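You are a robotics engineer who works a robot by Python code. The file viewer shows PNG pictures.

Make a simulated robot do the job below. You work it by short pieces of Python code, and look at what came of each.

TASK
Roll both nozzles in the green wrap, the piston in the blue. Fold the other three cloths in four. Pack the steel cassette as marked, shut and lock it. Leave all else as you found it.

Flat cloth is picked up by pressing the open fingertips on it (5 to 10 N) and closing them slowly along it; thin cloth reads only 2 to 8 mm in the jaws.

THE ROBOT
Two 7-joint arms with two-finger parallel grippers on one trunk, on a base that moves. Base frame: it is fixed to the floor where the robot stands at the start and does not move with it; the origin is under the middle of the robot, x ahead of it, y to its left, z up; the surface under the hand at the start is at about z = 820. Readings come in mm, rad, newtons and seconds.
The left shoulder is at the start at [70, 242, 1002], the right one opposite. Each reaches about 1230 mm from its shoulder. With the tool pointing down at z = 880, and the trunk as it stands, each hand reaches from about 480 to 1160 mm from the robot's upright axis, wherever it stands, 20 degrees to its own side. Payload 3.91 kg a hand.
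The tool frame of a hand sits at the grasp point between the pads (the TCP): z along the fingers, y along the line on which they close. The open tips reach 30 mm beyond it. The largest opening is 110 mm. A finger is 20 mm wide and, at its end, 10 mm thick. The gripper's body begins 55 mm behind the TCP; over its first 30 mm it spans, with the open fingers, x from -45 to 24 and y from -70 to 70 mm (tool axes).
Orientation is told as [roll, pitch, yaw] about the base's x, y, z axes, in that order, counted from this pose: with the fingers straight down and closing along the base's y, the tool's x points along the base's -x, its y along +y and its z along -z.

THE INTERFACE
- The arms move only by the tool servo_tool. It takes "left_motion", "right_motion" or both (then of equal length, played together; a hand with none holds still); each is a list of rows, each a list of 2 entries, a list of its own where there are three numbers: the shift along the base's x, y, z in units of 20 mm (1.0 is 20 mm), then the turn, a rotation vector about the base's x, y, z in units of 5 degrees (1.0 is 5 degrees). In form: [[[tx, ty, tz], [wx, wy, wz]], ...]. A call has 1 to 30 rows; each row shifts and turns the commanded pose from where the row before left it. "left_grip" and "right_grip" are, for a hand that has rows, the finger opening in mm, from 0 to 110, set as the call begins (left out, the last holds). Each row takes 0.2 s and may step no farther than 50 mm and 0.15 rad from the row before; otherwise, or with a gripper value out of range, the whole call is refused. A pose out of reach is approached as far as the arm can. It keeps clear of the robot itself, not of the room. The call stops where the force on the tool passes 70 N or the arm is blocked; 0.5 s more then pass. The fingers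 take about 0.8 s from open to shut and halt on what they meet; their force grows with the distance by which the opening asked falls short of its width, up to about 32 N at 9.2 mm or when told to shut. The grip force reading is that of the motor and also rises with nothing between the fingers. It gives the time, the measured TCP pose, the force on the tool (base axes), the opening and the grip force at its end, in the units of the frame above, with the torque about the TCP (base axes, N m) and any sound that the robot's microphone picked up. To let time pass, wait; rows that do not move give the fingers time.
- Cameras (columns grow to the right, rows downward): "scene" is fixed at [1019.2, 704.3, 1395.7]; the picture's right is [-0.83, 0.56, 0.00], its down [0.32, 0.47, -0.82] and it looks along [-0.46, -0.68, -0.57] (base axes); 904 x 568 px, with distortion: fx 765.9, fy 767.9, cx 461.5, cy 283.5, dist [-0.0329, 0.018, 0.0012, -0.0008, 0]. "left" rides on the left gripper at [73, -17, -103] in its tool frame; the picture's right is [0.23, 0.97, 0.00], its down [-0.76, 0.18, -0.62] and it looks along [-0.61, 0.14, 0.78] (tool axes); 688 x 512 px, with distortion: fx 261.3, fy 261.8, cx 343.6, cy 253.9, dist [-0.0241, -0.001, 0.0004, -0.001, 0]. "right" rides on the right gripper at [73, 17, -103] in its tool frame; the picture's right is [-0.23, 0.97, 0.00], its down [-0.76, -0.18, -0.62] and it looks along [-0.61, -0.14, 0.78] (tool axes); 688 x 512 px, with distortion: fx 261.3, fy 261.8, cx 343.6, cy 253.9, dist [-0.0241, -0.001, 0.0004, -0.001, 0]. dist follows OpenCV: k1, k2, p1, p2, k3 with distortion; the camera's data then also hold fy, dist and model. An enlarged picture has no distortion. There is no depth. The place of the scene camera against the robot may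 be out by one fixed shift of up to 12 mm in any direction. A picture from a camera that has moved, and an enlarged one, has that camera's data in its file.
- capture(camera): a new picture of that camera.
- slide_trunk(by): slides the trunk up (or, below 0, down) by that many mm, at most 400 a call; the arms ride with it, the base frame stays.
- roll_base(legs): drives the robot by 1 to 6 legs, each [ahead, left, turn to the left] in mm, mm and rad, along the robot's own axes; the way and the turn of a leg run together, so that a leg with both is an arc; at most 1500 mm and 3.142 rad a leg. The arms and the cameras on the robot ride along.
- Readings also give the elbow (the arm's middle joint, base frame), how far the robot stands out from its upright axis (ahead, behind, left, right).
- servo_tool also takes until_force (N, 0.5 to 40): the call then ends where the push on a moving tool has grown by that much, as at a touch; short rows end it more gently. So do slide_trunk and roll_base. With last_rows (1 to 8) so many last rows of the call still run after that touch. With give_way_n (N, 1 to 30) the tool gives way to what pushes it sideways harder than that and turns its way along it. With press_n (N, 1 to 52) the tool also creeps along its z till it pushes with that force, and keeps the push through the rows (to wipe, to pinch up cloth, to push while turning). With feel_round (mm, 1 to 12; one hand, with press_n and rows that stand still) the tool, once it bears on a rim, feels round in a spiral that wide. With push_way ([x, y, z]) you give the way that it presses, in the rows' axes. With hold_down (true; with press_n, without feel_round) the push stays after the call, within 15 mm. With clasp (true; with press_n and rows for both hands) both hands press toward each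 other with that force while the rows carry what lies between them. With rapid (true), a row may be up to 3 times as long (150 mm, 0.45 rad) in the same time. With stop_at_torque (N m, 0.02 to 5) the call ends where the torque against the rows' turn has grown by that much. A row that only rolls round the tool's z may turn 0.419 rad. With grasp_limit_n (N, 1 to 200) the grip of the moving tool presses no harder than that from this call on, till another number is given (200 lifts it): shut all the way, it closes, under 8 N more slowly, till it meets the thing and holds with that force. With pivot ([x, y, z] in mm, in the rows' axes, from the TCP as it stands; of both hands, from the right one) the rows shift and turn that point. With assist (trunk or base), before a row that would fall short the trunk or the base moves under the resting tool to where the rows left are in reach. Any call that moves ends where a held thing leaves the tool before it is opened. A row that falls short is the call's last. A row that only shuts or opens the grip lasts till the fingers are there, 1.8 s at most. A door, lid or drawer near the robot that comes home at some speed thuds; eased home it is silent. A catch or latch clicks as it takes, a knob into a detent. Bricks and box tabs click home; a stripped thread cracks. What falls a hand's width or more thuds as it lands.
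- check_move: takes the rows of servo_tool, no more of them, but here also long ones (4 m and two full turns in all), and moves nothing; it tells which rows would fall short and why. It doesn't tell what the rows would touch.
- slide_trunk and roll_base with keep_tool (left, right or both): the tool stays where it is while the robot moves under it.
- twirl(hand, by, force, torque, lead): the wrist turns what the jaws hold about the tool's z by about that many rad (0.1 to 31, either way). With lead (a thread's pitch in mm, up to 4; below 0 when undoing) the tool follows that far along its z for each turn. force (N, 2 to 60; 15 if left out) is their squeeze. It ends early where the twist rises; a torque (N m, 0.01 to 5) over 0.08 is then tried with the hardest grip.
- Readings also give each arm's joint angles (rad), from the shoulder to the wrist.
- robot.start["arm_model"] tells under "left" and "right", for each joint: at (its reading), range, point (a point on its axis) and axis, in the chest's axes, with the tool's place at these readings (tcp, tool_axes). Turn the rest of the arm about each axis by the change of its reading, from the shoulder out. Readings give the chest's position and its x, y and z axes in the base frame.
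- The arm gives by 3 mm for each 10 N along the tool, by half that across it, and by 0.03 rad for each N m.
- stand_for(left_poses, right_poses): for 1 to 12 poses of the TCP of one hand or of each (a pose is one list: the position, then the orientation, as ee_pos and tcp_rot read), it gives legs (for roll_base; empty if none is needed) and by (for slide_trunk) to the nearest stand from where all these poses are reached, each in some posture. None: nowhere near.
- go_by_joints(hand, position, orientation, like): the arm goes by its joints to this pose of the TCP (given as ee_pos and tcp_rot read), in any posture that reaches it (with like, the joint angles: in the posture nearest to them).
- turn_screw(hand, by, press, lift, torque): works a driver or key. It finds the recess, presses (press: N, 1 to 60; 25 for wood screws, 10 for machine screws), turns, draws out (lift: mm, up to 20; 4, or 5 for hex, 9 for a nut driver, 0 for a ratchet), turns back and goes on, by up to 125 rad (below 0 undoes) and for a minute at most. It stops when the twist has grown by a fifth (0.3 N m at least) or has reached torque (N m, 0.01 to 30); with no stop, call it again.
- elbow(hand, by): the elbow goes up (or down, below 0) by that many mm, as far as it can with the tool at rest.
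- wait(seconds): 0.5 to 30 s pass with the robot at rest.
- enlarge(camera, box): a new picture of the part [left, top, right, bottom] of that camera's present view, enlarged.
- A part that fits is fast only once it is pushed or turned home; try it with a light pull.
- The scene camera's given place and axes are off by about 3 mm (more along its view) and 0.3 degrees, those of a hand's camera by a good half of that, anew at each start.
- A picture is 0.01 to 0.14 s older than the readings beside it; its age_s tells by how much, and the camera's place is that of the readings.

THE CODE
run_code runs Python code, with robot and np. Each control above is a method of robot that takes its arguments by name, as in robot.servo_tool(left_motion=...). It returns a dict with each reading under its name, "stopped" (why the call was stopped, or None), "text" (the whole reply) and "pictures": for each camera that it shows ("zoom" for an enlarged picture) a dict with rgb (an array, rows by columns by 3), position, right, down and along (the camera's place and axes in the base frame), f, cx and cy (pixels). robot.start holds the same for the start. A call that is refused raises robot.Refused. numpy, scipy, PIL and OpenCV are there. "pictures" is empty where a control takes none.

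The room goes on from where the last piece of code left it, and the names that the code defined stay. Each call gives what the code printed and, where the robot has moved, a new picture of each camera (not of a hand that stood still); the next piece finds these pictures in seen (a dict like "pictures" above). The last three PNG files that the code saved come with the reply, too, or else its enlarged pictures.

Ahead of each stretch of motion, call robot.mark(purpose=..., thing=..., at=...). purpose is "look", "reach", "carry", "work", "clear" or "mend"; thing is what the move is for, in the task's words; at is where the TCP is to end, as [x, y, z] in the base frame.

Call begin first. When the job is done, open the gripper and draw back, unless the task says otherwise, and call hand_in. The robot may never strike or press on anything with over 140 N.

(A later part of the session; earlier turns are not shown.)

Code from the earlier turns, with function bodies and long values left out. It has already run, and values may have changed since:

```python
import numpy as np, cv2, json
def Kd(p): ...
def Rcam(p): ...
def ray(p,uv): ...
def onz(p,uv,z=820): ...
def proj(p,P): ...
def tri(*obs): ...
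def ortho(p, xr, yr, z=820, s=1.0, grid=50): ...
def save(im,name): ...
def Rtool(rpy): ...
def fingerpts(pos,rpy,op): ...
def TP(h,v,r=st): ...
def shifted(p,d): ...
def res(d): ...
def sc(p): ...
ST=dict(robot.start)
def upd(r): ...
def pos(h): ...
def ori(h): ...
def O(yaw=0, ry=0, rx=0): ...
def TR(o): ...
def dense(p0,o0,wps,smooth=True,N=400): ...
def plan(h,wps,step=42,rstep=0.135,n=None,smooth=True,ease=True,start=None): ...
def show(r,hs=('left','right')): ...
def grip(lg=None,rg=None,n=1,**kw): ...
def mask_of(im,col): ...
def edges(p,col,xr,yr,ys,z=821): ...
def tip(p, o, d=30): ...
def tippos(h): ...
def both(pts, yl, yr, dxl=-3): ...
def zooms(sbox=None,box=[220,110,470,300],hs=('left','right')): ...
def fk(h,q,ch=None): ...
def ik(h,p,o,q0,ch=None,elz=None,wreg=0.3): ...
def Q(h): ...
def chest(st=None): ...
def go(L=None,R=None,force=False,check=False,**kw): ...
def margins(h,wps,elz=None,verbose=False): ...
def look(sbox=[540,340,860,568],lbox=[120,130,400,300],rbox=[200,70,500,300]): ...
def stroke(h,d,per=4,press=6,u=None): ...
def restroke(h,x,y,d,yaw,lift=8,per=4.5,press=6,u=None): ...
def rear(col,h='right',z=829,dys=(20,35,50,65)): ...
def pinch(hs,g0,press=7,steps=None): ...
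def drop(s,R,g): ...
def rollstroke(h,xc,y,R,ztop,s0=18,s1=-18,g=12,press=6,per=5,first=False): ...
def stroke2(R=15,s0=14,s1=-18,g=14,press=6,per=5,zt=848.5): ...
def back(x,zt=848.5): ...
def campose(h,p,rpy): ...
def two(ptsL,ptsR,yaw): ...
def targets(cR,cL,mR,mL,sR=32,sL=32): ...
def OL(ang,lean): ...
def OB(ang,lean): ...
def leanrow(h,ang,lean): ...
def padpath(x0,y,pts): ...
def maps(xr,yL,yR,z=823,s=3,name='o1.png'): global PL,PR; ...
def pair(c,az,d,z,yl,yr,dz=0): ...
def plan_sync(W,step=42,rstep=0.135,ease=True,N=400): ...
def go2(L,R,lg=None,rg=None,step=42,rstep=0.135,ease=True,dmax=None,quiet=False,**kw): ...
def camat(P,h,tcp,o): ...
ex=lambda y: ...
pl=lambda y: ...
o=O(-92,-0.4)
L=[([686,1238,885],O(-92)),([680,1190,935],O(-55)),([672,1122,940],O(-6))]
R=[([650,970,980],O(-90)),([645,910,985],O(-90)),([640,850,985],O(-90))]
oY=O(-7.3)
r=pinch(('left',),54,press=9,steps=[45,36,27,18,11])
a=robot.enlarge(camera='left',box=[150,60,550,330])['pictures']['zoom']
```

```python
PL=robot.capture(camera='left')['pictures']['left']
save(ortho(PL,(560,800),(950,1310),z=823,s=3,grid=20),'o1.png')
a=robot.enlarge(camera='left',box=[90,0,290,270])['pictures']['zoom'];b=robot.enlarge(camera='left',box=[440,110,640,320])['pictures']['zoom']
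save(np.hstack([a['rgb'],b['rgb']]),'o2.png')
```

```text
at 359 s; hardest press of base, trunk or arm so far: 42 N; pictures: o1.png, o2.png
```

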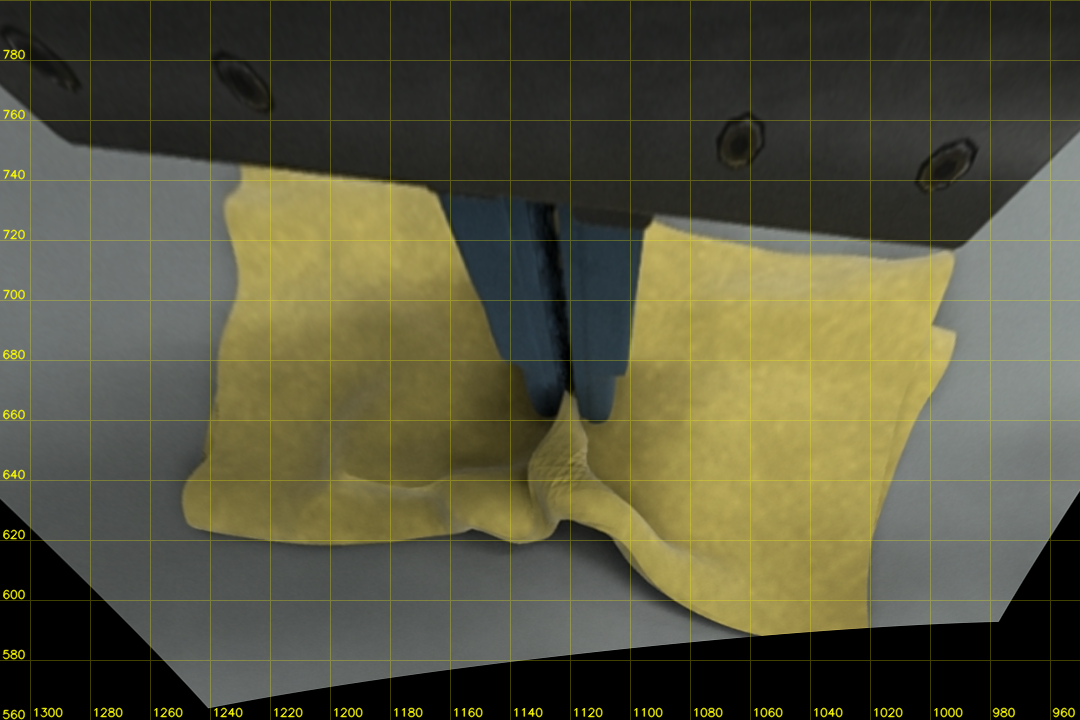

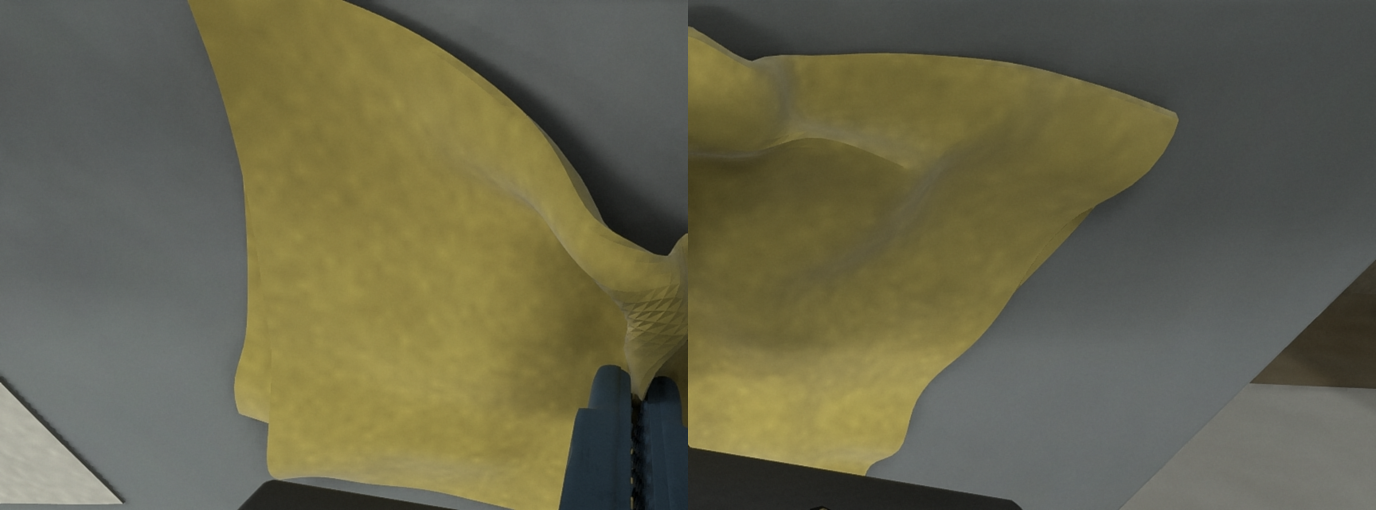

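```python
robot.mark(purpose='work',thing='yellow cloth',at=[650,1045,1005])
r=go(L=[([671,1119,930],oY),([665,1100,990],O(-5)),([650,1045,1005],O(0))],step=30)
a=robot.enlarge(camera='left',box=[230,60,470,260])['pictures']['zoom'];save(a['rgb'],'o2.png')
PR=robot.capture(camera='right')['pictures']['right']
```

```text
t 360.7 stopped: None {}
  left [649.3, 1045.2, 1001.5] [ 0.2  0.2 -0.2] F [-0.8, 0.3, -0.4] op 3.4 gf 9.9 q [2.161, 0.302, -1.927, 1.717, 2.108, -1.356, 1.232]
at 361 s; hardest press of base, trunk or arm so far: 42 N; pictures: scene, left, o2.png
```

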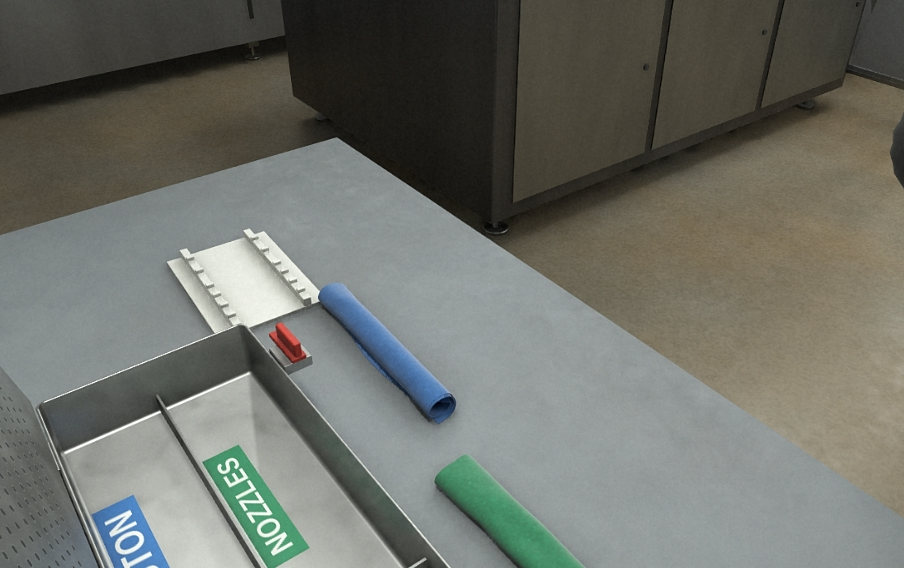

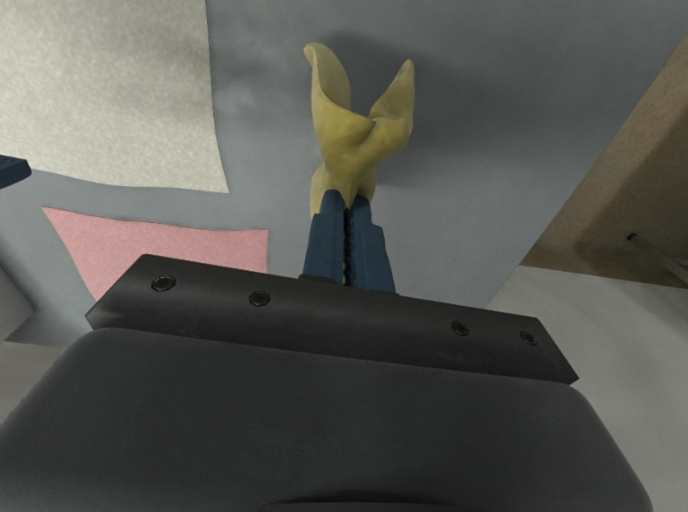

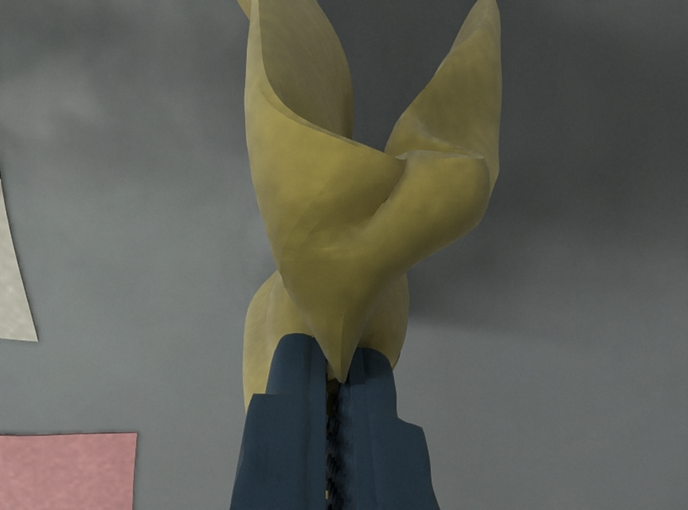

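```python
PL=robot.capture(camera='left')['pictures']['left']
print('left end',[onz(PL,uv,820).round() for uv in[(680,35),(600,150),(510,282)]])
print('near edge',[onz(PR,uv,820).round() for uv in[(60,70),(150,175),(240,283)]])
print(ST['stands out'],ST['robot x, y, heading'])
pathN=[tip([520,1075,975],O(-45,5)),tip([352,1095,968],O(-90,20)),tip([352,1095,905],O(-90,28)),tip([420,1090,868],O(-90,38)),tip([520,1080,840],O(-90,45)),tip([610,1070,832],O(-90,45))]
go(L=pathN,check=True)
```

```text
left end [array([ 493., 1314.,  820.]), array([ 595., 1319.,  820.]), array([ 794., 1342.,  820.])]
near edge [array([416., 969., 820.]), array([431., 867., 820.]), array([450., 697., 820.])]
[770.0, 270.0, 450.0, 760.0] [-61.4, 1120.0, 0.019]
CHECK every row is in reach {'left': ((0.28, 4), 0.0, 1122)}
at 364 s; hardest press of base, trunk or arm so far: 42 N; pictures: scene
```

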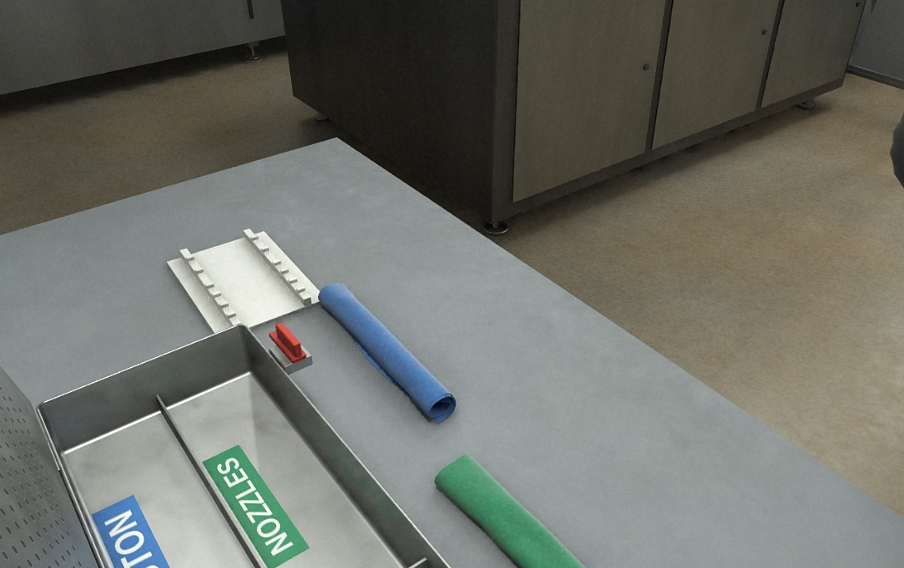

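```python
pathN=[tip([520,1075,975],O(-45,5)),tip([342,1095,968],O(-90,20)),tip([340,1095,900],O(-90,28)),tip([415,1090,858],O(-90,38)),tip([510,1082,838],O(-90,45)),tip([600,1075,832],O(-90,45))]
robot.mark(purpose='work',thing='yellow cloth',at=pathN[-1][0].round().tolist())
r=go(L=pathN,step=32)
a=robot.enlarge(camera='left',box=[130,40,470,330])['pictures']['zoom'];save(a['rgb'],'o2.png')
```

```text
t 369.2 stopped: None {}
  left [621.0, 1075.2, 852.7] [-45.3   0.1 -89.8] F [0.2, 0.4, 0.1] op 3.4 gf 10.0 q [1.649, 0.342, -1.696, 1.546, 2.374, -1.768, -0.353]
at 369 s; hardest press of base, trunk or arm so far: 42 N; pictures: scene, left, o2.png
```

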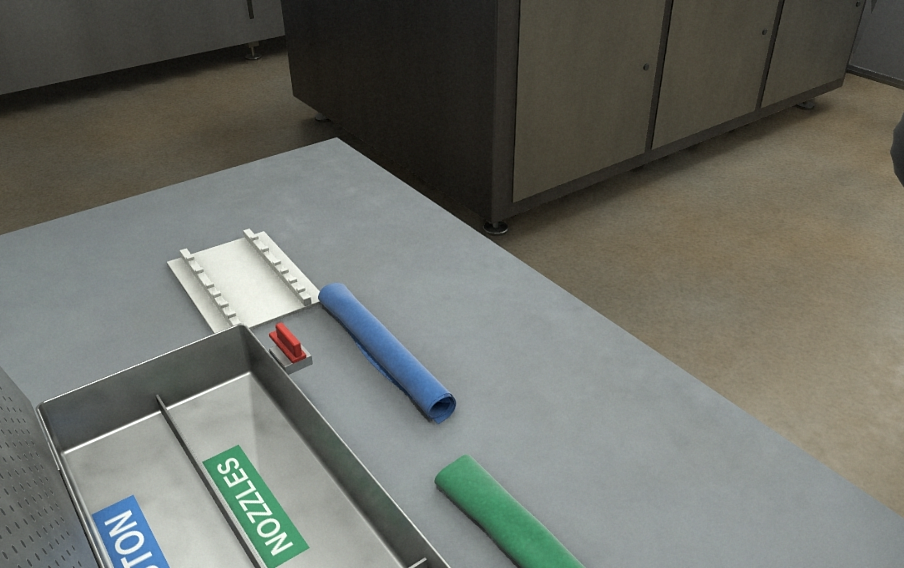

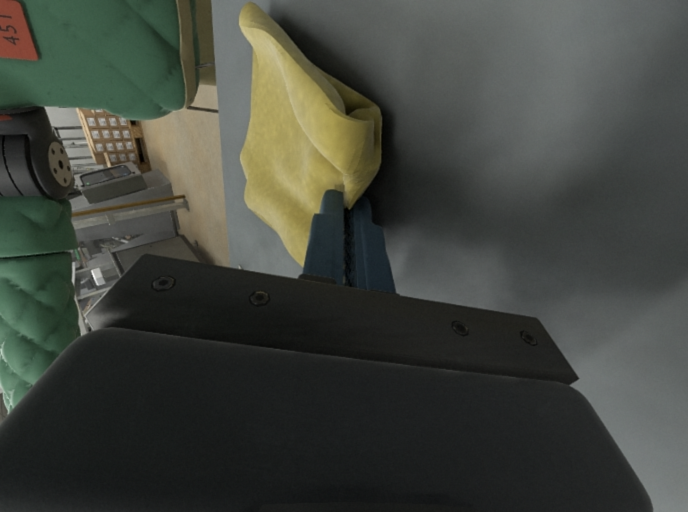

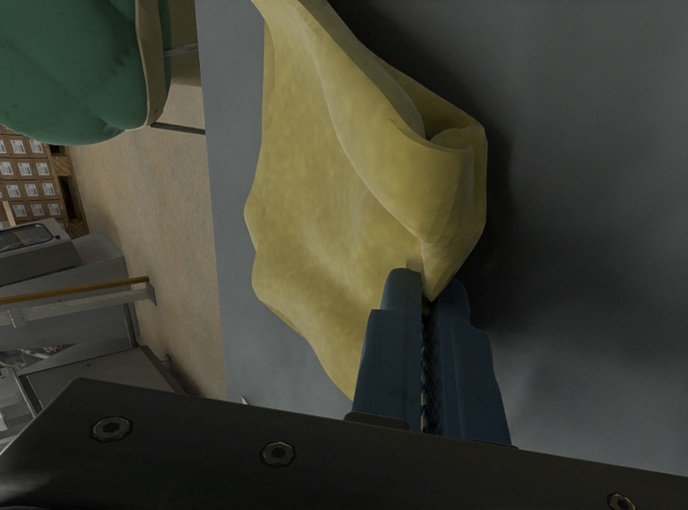

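```python
robot.mark(purpose='clear',thing='yellow cloth',at=[560,1050,950])
go(L=[tip([603,1075,837],O(-90,45)),tip([624,1075,855],O(-90,42))],lg=18,step=8,quiet=True)
r=go(L=[tip([620,1070,885],O(-90,25)),tip([560,1060,925],O(-90))],lg=50)
PL=robot.capture(camera='left')['pictures']['left']
save(ortho(PL,(420,680),(940,1200),z=826,s=3,grid=20),'o1.png')
a=robot.enlarge(camera='left',box=[200,10,500,240])['pictures']['zoom'];save(a['rgb'],'o2.png')
```

```text
t 372.6 stopped: None {}
  left [561.0, 1060.4, 954.9] [  0.1  -0.3 -90.2] F [0.0, 0.6, -0.3] op 50.4 gf 0.1 q [1.943, 0.412, -1.686, 1.96, 1.89, -1.471, -0.079]
at 373 s; hardest press of base, trunk or arm so far: 42 N; pictures: scene, left, o1.png, o2.png
```

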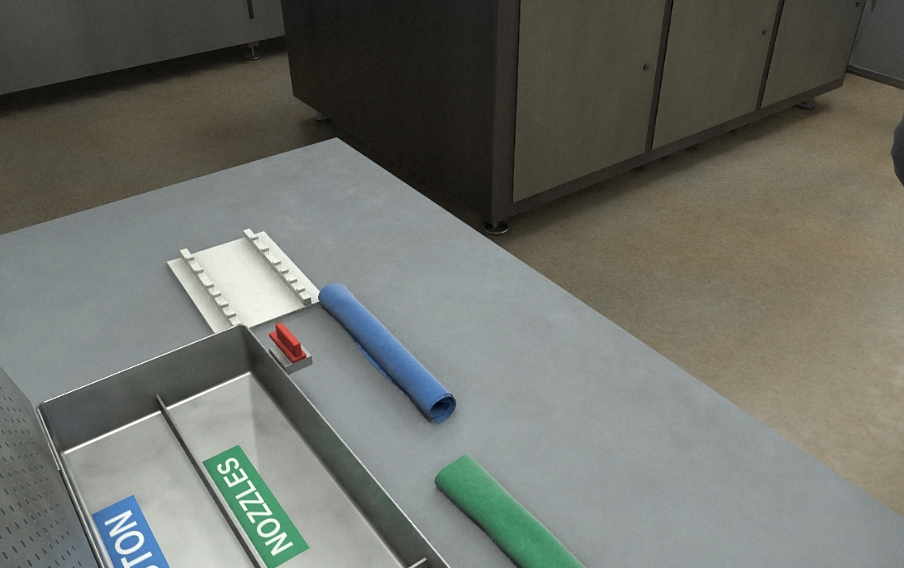

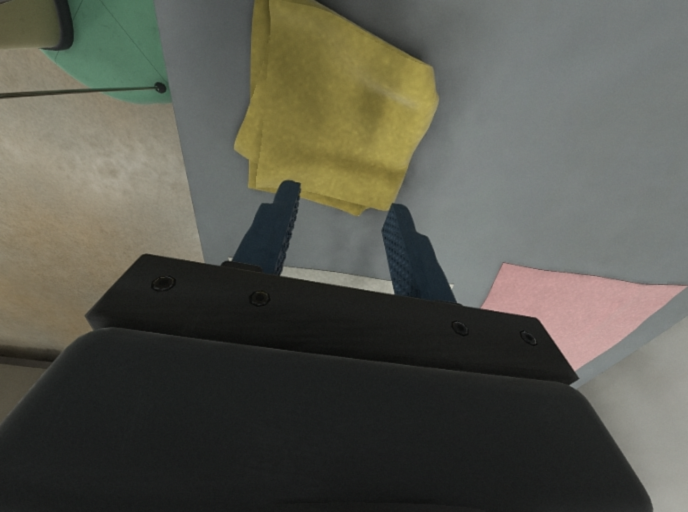

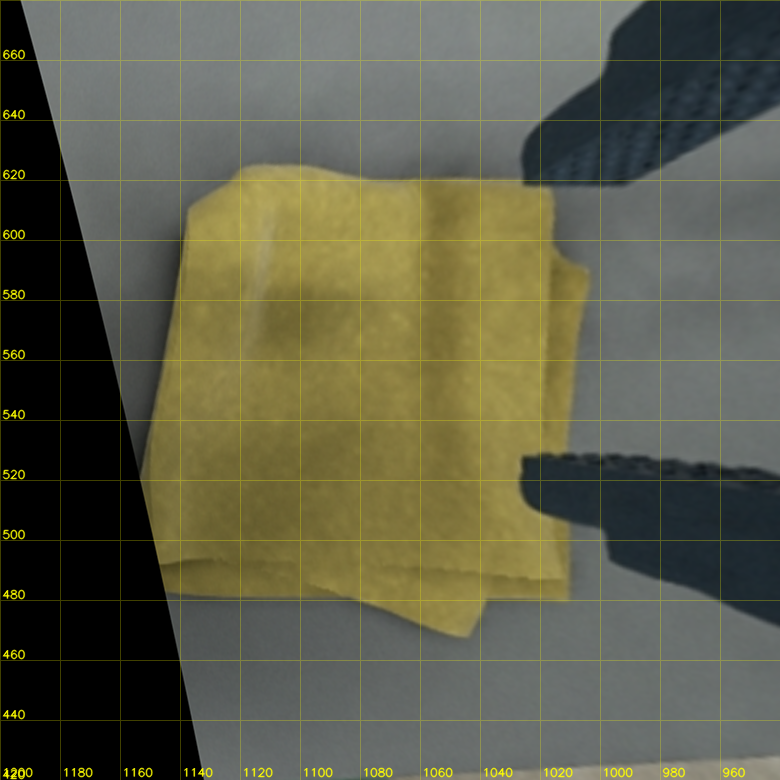

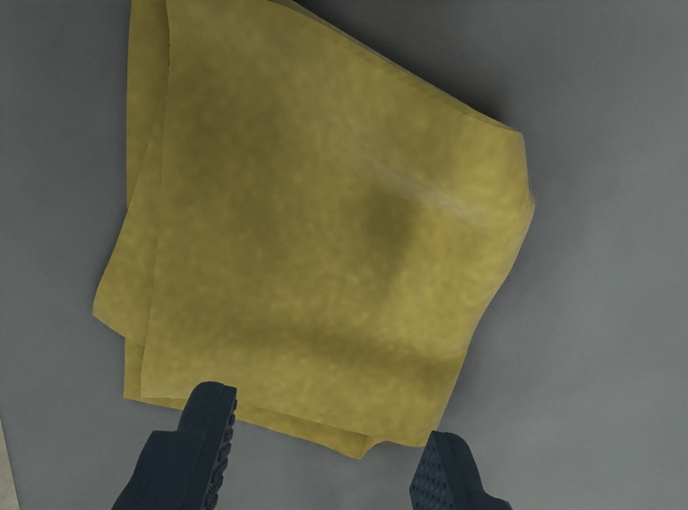

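```python
robot.mark(purpose='reach',thing='white cloth',at=[565,885,955])
r=upd(robot.roll_base(legs=[[0,-175,0]]));show(r);print(r['robot x, y, heading'])
maps((420,800),(600,980),(600,980),z=821.6,s=1.8)
```

```text
t 374.3 stopped: None {}
  left [563.7, 888.8, 955.3] [  0.2  -0.4 -90.3] F [0.2, 0.7, -0.6] op 50.4 gf 0.0 q [1.943, 0.415, -1.686, 1.963, 1.888, -1.471, -0.079]
  right [641.6, 677.0, 986.6] [  0.2   0.  -90.5] F [-0.6, -0.3, 0.2] op 50.1 gf 0.0 q [1.957, 0.986, -1.695, 1.962, -1.311, 1.667, -0.571]
[-56.9, 949.6, 0.014]
at 374 s; hardest press of base, trunk or arm so far: 42 N; pictures: scene, right, left, o1.png
```

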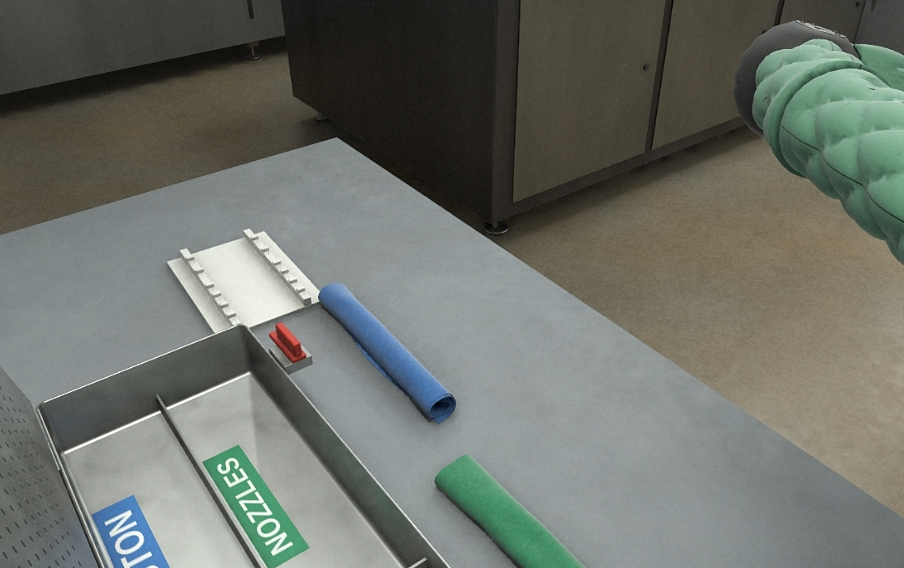

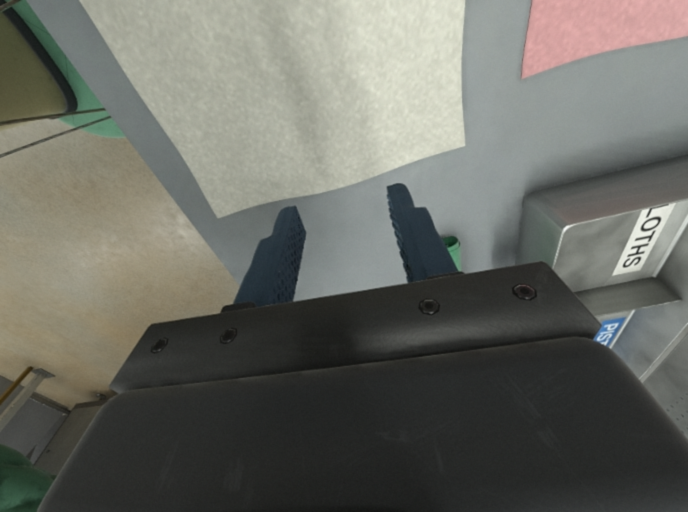

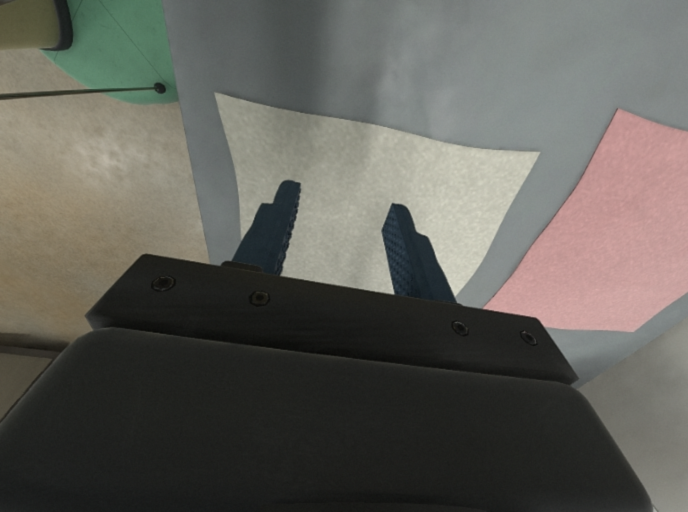

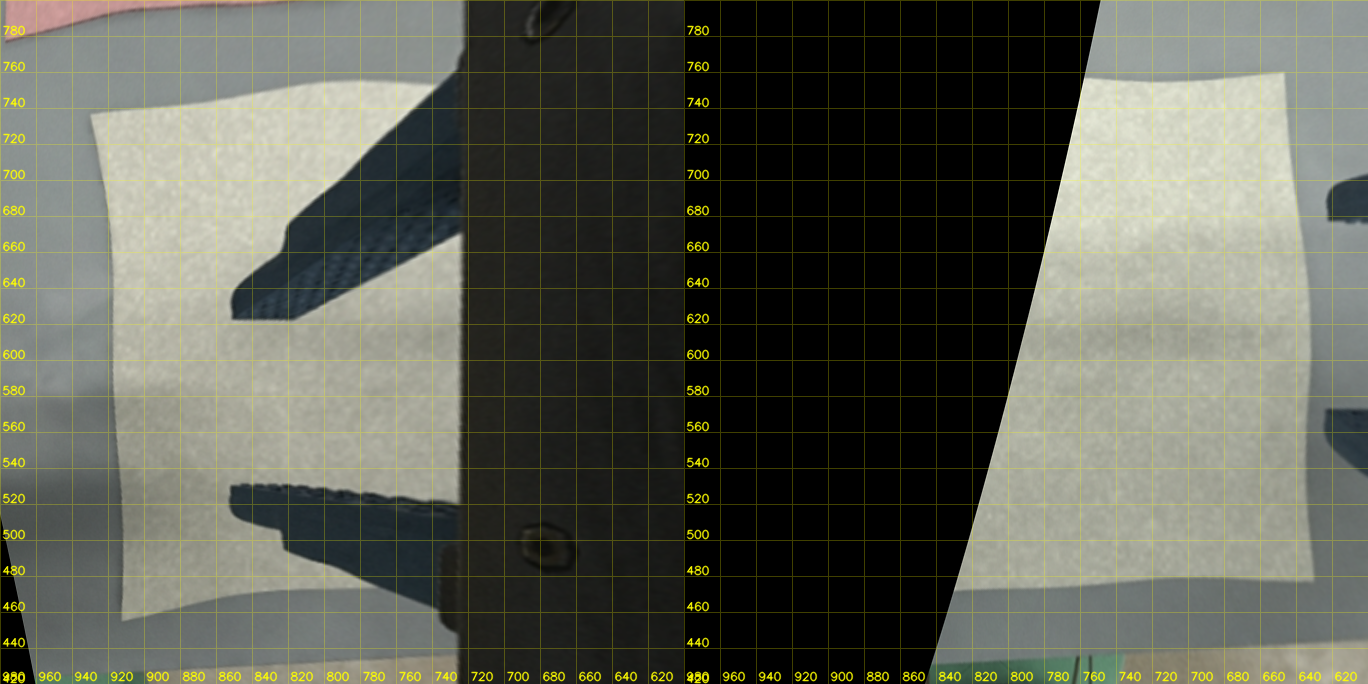

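```python
oW=O(-85.8)
robot.mark(purpose='reach',thing='white cloth',at=[601,889,852])
go2([([599,889,885],oW),([601,889,854.5],oW)],[([620,662,885],oW),([617.5,661,854.5],oW)],lg=50,rg=50,quiet=True)
robot.mark(purpose='work',thing='white cloth',at=[520,887,990])
r=pinch(('left','right'),50,press=9,steps=[40,30,20,11])
if min(r['left_opening'],r['right_opening'])>1.2:
    r=go2([([601,889,900],oW),([575,888,975],O(-86,5)),tip([505,887,958],O(-86,15))],[([617.5,661,900],oW),([591,661,975],O(-86,5)),tip([521,660,958],O(-86,15))],dmax=231,step=34)
```

```text
t 377.2 stopped: None {}
  left [601.1, 887.3, 851.8] [ -0.1   0.2 -86. ] F [-0.7, 1.0, 10.0] op 50.4 gf 0.0 q [1.836, 0.391, -1.784, 1.911, 1.761, -1.389, -0.038]
  right [617.4, 658.6, 851.4] [ -0.1   0.1 -85.8] F [-0.7, 0.3, 9.8] op 50.1 gf 0.0 q [1.813, 1.063, -1.775, 2.066, -1.47, 1.52, -0.637]
t 391.1 stopped: None {}
  left [600.9, 886.9, 851.9] [  0.    0.2 -85.9] F [-0.1, 1.7, 6.8] op 2.2 gf 31.9 q [1.831, 0.391, -1.777, 1.911, 1.756, -1.395, -0.037]
  right [617.8, 658.9, 851.4] [  0.    0.1 -85.6] F [-2.0, 0.1, 9.5] op 4.2 gf 9.7 q [1.81, 1.061, -1.77, 2.066, -1.471, 1.52, -0.641]
t 392.9 stopped: None {}
  left [512.4, 887.6, 983.8] [-14.8   1.  -85.9] F [0.0, 0.3, -0.2] op 2.2 gf 31.7 q [1.922, 0.417, -1.62, 1.953, 2.152, -1.553, 0.003]
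  right [528.3, 659.8, 983.7] [-14.8   1.2 -86.3] F [-0.5, -0.3, 0.1] op 3.6 gf 9.6 q [1.96, 1.087, -1.677, 2.11, -1.07, 1.803, -0.553]
at 393 s; hardest press of base, trunk or arm so far: 42 N; pictures: scene, right, left
```

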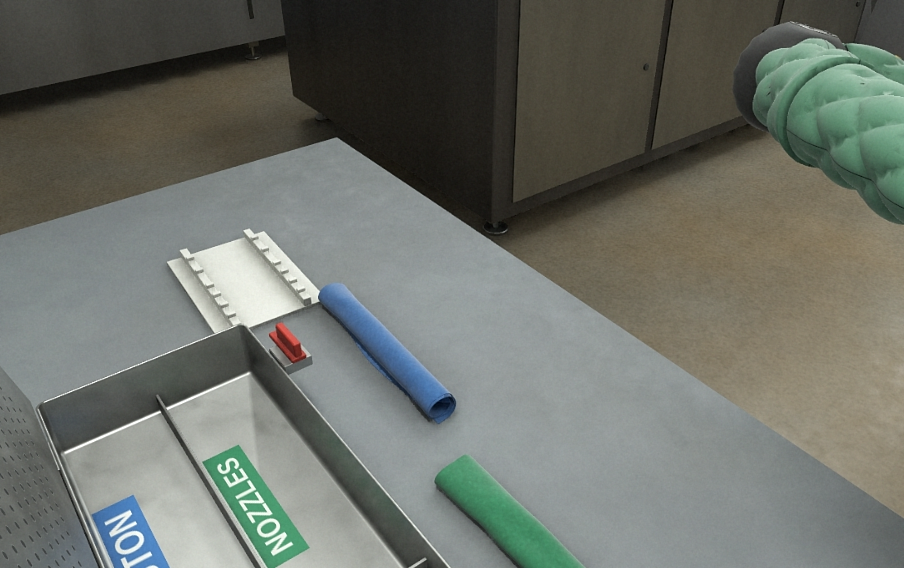

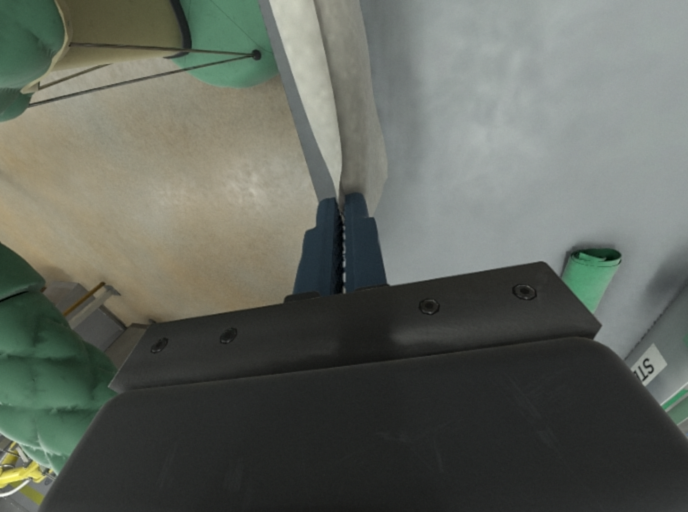

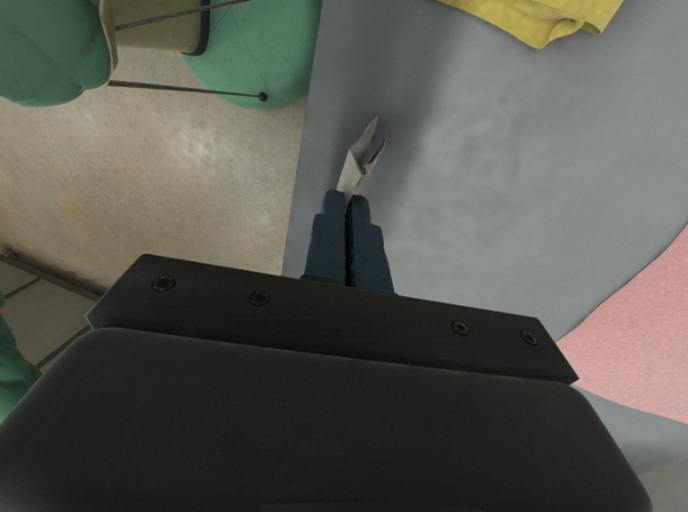

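```python
a=robot.enlarge(camera='left',box=[310,100,420,210])['pictures']['zoom'];save(a['rgb'],'o2.png')
def laypair(cL,cR,ang,path):
    u=np.array([np.cos(np.radians(ang)),np.sin(np.radians(ang))])
    f=lambda c:[tip([c[0]+u[0]*s,c[1]+u[1]*s,z],OL(ang,a)) for s,z,a in path]
    return f(cL),f(cR)
L,R=laypair((505,887.5),(521,660),4,[(8,935,20),(35,915,27),(80,880,36),(125,847,43),(160,832,45)])
robot.mark(purpose='work',thing='white cloth',at=L[-1][0].round().tolist())
r=go2(L,R,dmax=231,step=30)
maps((480,760),(760,980),(580,800),z=823,s=2.5)
```

```text
t 396.9 stopped: None {}
  left [685.4, 900.0, 852.7] [-45.   -0.1 -86. ] F [0.1, 0.0, 0.1] op 2.2 gf 32.1 q [1.632, 0.302, -1.677, 1.384, 2.356, -1.815, -0.38]
  right [701.5, 672.5, 853.4] [-45.   -0.1 -85.8] F [-0.3, -0.5, 0.2] op 3.6 gf 8.8 q [1.862, 0.714, -2.03, 1.51, -0.855, 1.944, -0.878]
at 397 s; hardest press of base, trunk or arm so far: 42 N; pictures: scene, right, left, o2.png, o1.png
```

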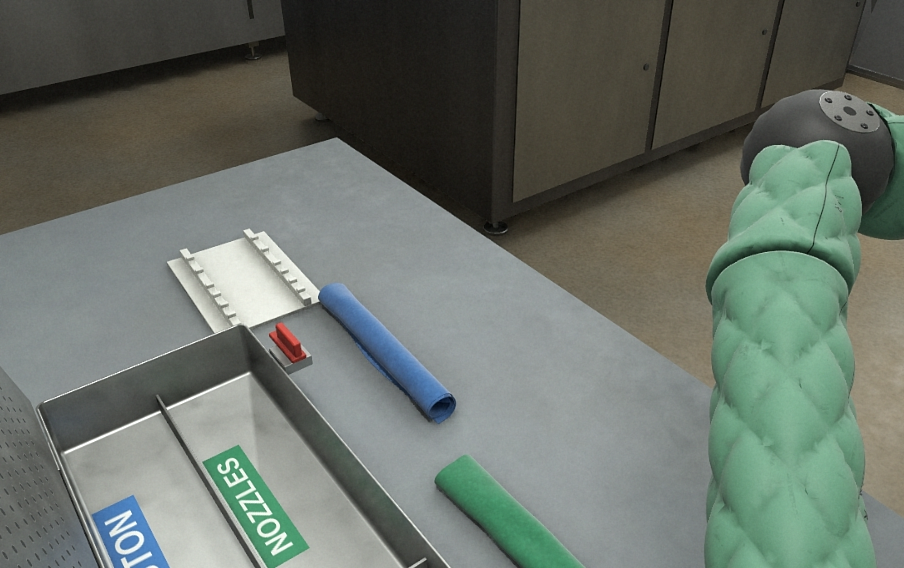

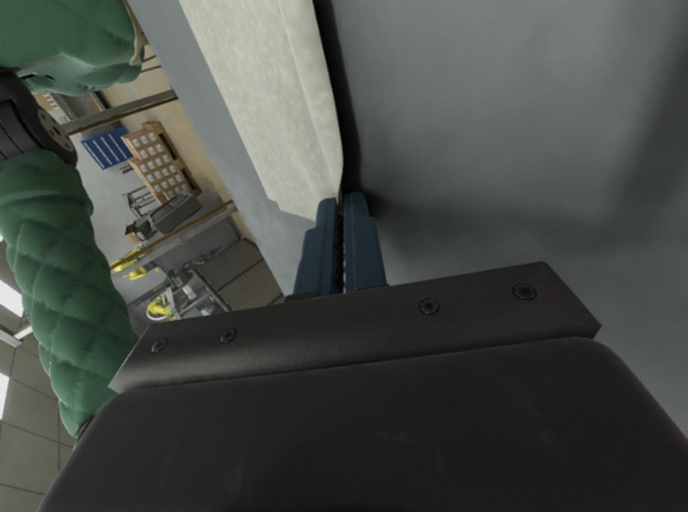

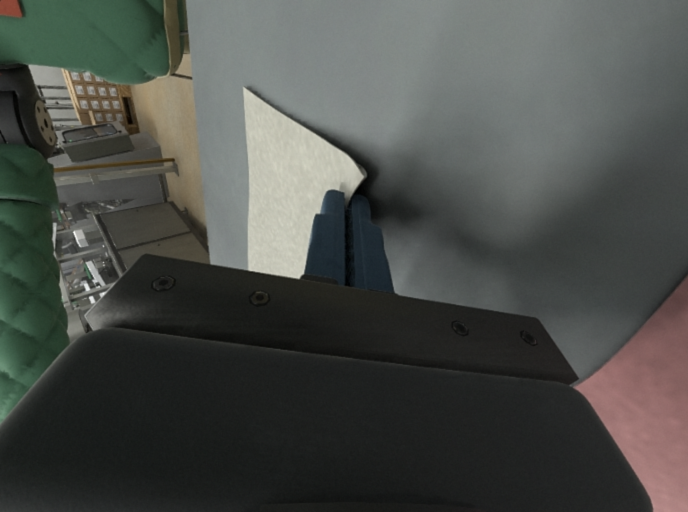

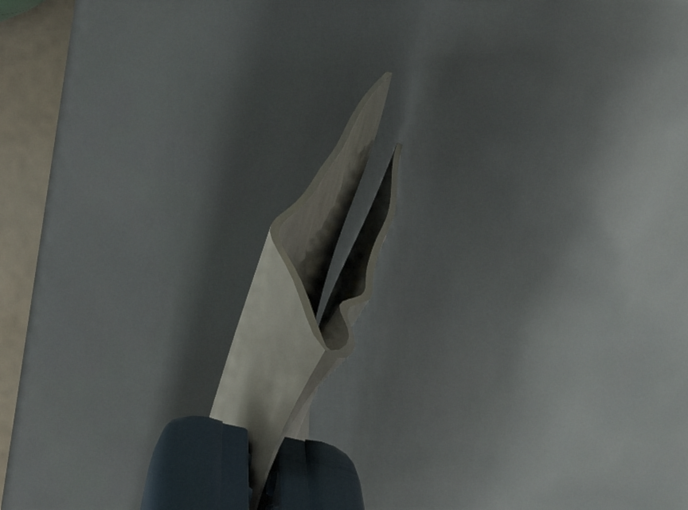

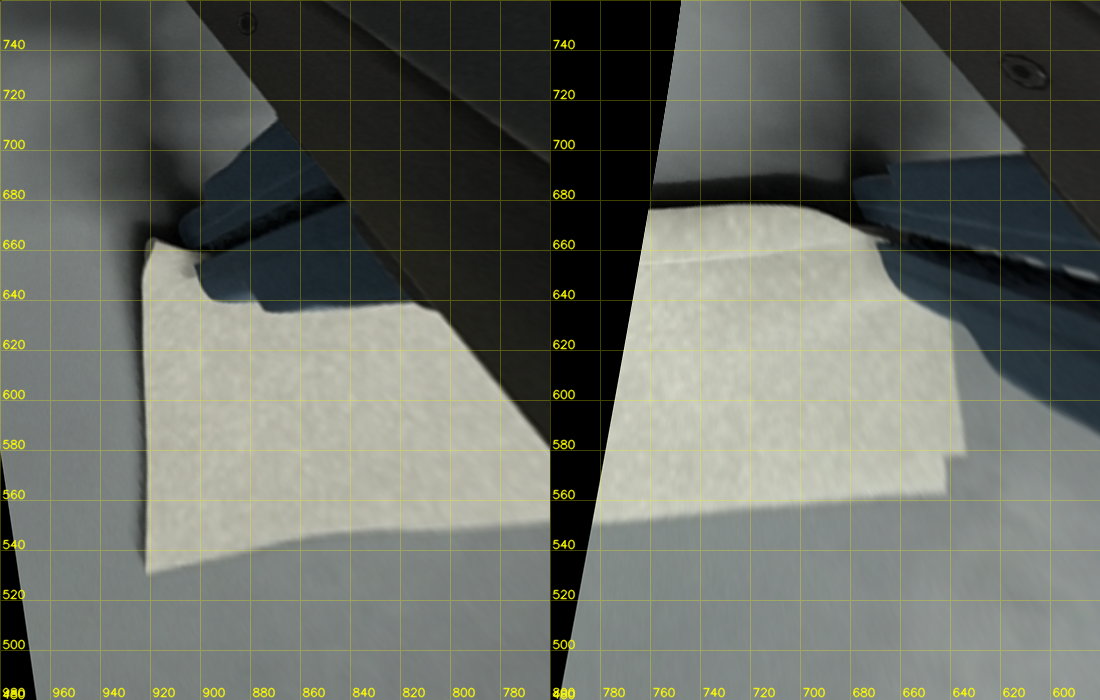

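```python
L,R=laypair((505,887.5),(521,660),4,[(163,837,45),(184,855,42)])
robot.mark(purpose='clear',thing='white cloth',at=L[-1][0].round().tolist())
go2(L,R,lg=16,rg=16,step=8,quiet=True)
L=[tip([715,905,890],OL(4,30)),tip([830,950,950],OL(4,5)),tip([900,960,965],OL(4,0))]
R=[tip([705,680,885],OL(4,28)),tip([665,730,915],O(-120,8)),tip([622,785,915],O(-176))]
robot.mark(purpose='reach',thing='white cloth',at=R[-1][0].round().tolist())
r=go2(L,R,lg=50,rg=54)
maps((480,760),(600,960),(600,960),z=823,s=2)
save(np.hstack([ortho(PL,(740,1120),(660,1040),z=821.6,s=1.8,grid=20),ortho(PR,(440,820),(600,980),z=823,s=1.8,grid=20)]),'o1.png')
```

```text
t 403.0 stopped: None {}
  left [899.9, 960.1, 994.9] [  0.2   0.4 -86.1] F [-0.1, 0.2, 0.0] op 50.3 gf 0.0 q [1.861, 0.244, -1.716, 1.082, 1.84, -1.634, -0.693]
  right [622.5, 785.0, 944.8] [   0.2   -0.3 -176.2] F [-0.2, -0.6, 0.3] op 53.8 gf 0.1 q [2.255, 0.745, -2.136, 2.019, -1.159, 1.321, 1.031]
at 403 s; hardest press of base, trunk or arm so far: 42 N; pictures: scene, right, left, o1.png
```

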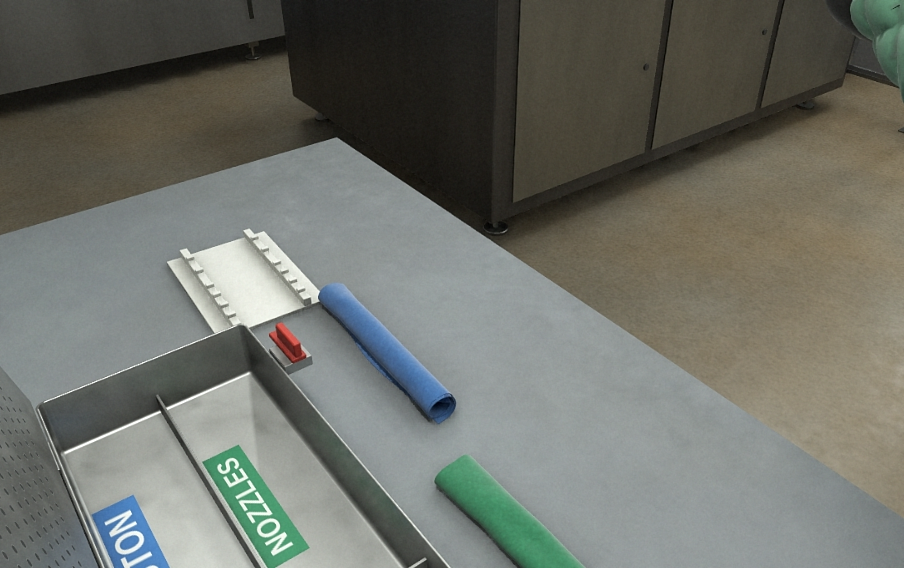

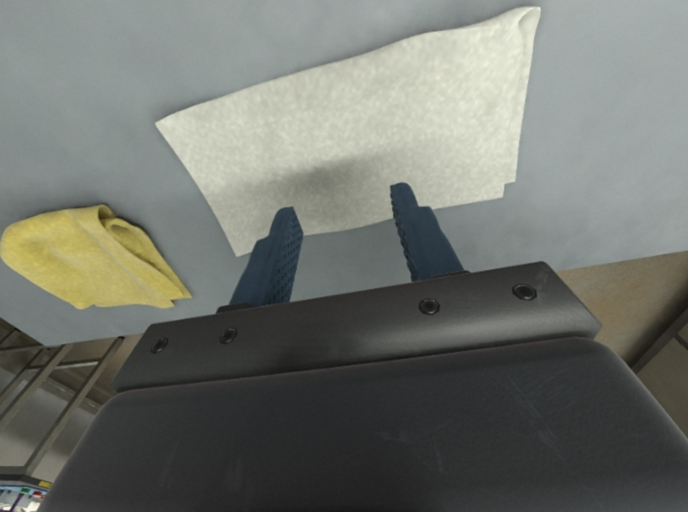

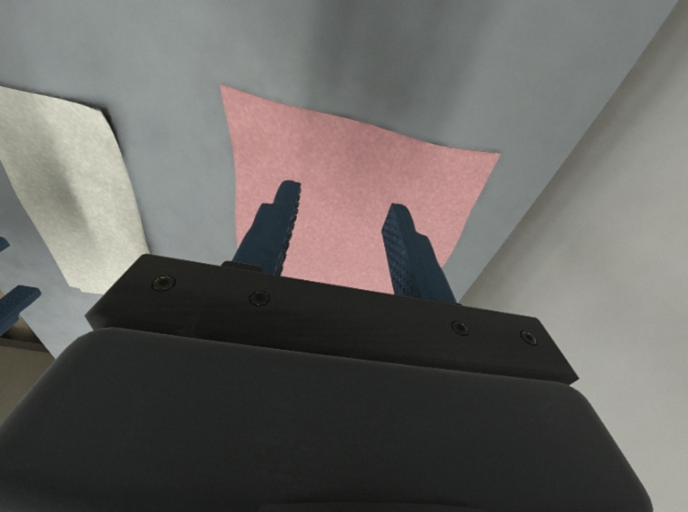

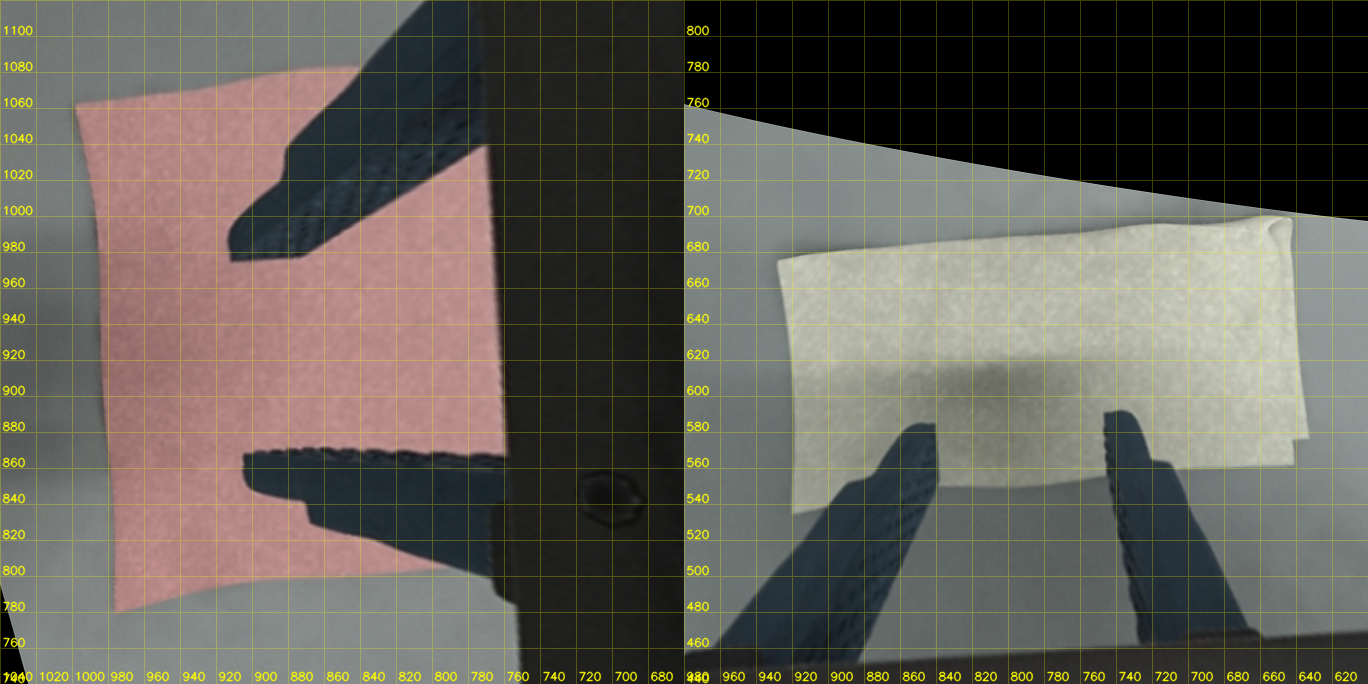

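```python
oW=O(-175)
robot.mark(purpose='reach',thing='white cloth',at=[623,782,853])
go(R=[([623,782,855.5],oW)],rg=54,quiet=True)
robot.mark(purpose='work',thing='white cloth',at=[480,790,1000])
r=pinch(('right',),54,press=9,steps=[45,36,27,18,11])
a=robot.enlarge(camera='right',box=[100,0,600,330])['pictures']['zoom'];save(a['rgb'],'o1.png')
if r['right_opening']>2:
    r=go(R=[([623,782,930],oW),([600,784,992],O(-160)),tip([520,790,972],O(-120,5))],step=32)
a=robot.enlarge(camera='right',box=[230,30,470,260])['pictures']['zoom'];save(a['rgb'],'o2.png')
```

```text
t 405.5 stopped: None {}
  right [623.1, 782.0, 851.8] [ 0.000e+00  1.000e-01 -1.747e+02] F [-2.3, -0.4, 9.4] op 53.8 gf 0.1 q [2.152, 0.744, -2.192, 2.053, -1.288, 1.208, 1.051]
t 409.8 stopped: None {}
  right [623.2, 781.9, 851.9] [-1.000e-01  3.000e-01 -1.748e+02] F [0.5, -2.0, 9.4] op 9.0 gf 31.7 q [2.152, 0.745, -2.192, 2.054, -1.292, 1.208, 1.054]
t 412.6 stopped: None {}
  right [523.0, 789.5, 998.8] [  -4.6   -2.7 -119.8] F [-0.2, -0.5, -0.2] op 7.6 gf 31.0 q [2.244, 0.841, -1.943, 2.166, -1.047, 1.492, 0.176]
at 413 s; hardest press of base, trunk or arm so far: 42 N; pictures: scene, right, o1.png, o2.png
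```

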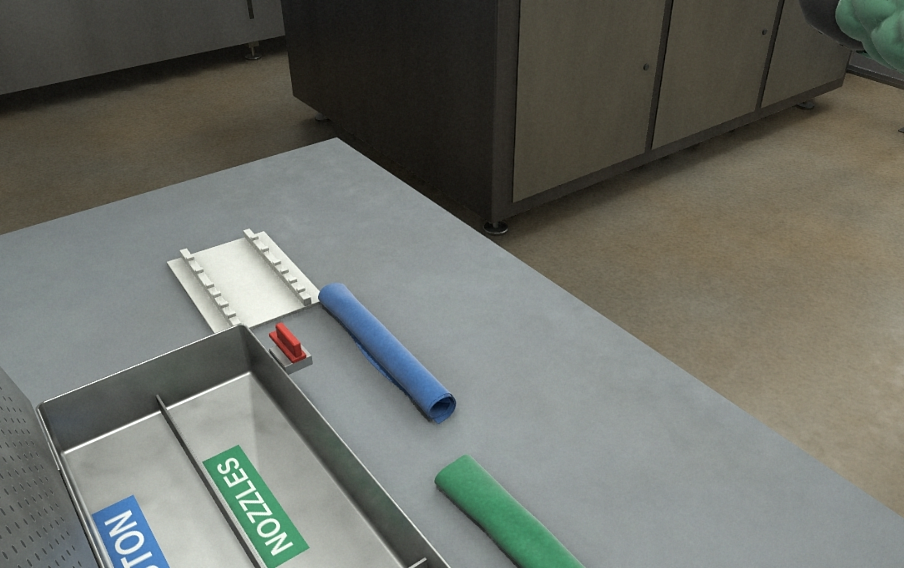

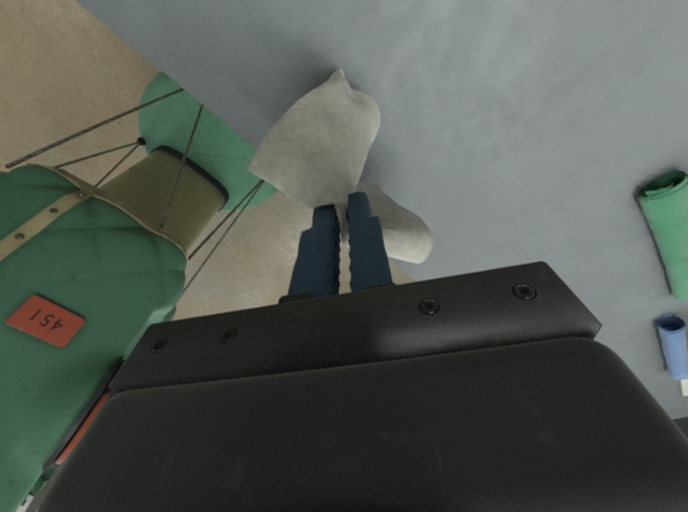

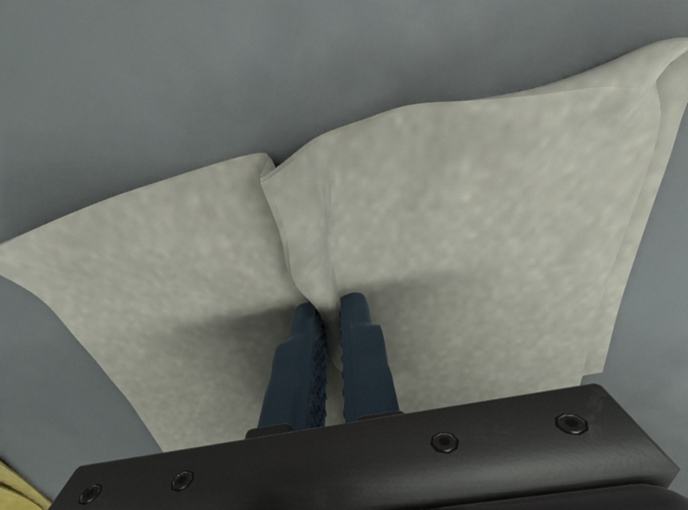

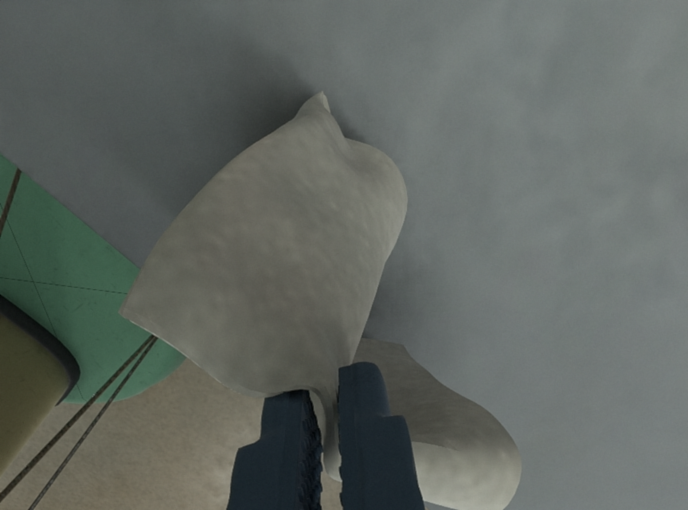

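```python
PL=robot.capture(camera='left')['pictures']['left']
print(proj(PL,[[520,790,972],[520,790,840]]))
a=robot.enlarge(camera='left',box=[0,150,220,400])['pictures']['zoom']
b=robot.enlarge(camera='right',box=[320,150,460,290])['pictures']['zoom']
```

```text
[[-175.80791283  281.96905809]
 [ -23.54000566  201.31757481]]
at 414 s; hardest press of base, trunk or arm so far: 42 N; pictures: 633_zoom.png, 634_zoom.png
```

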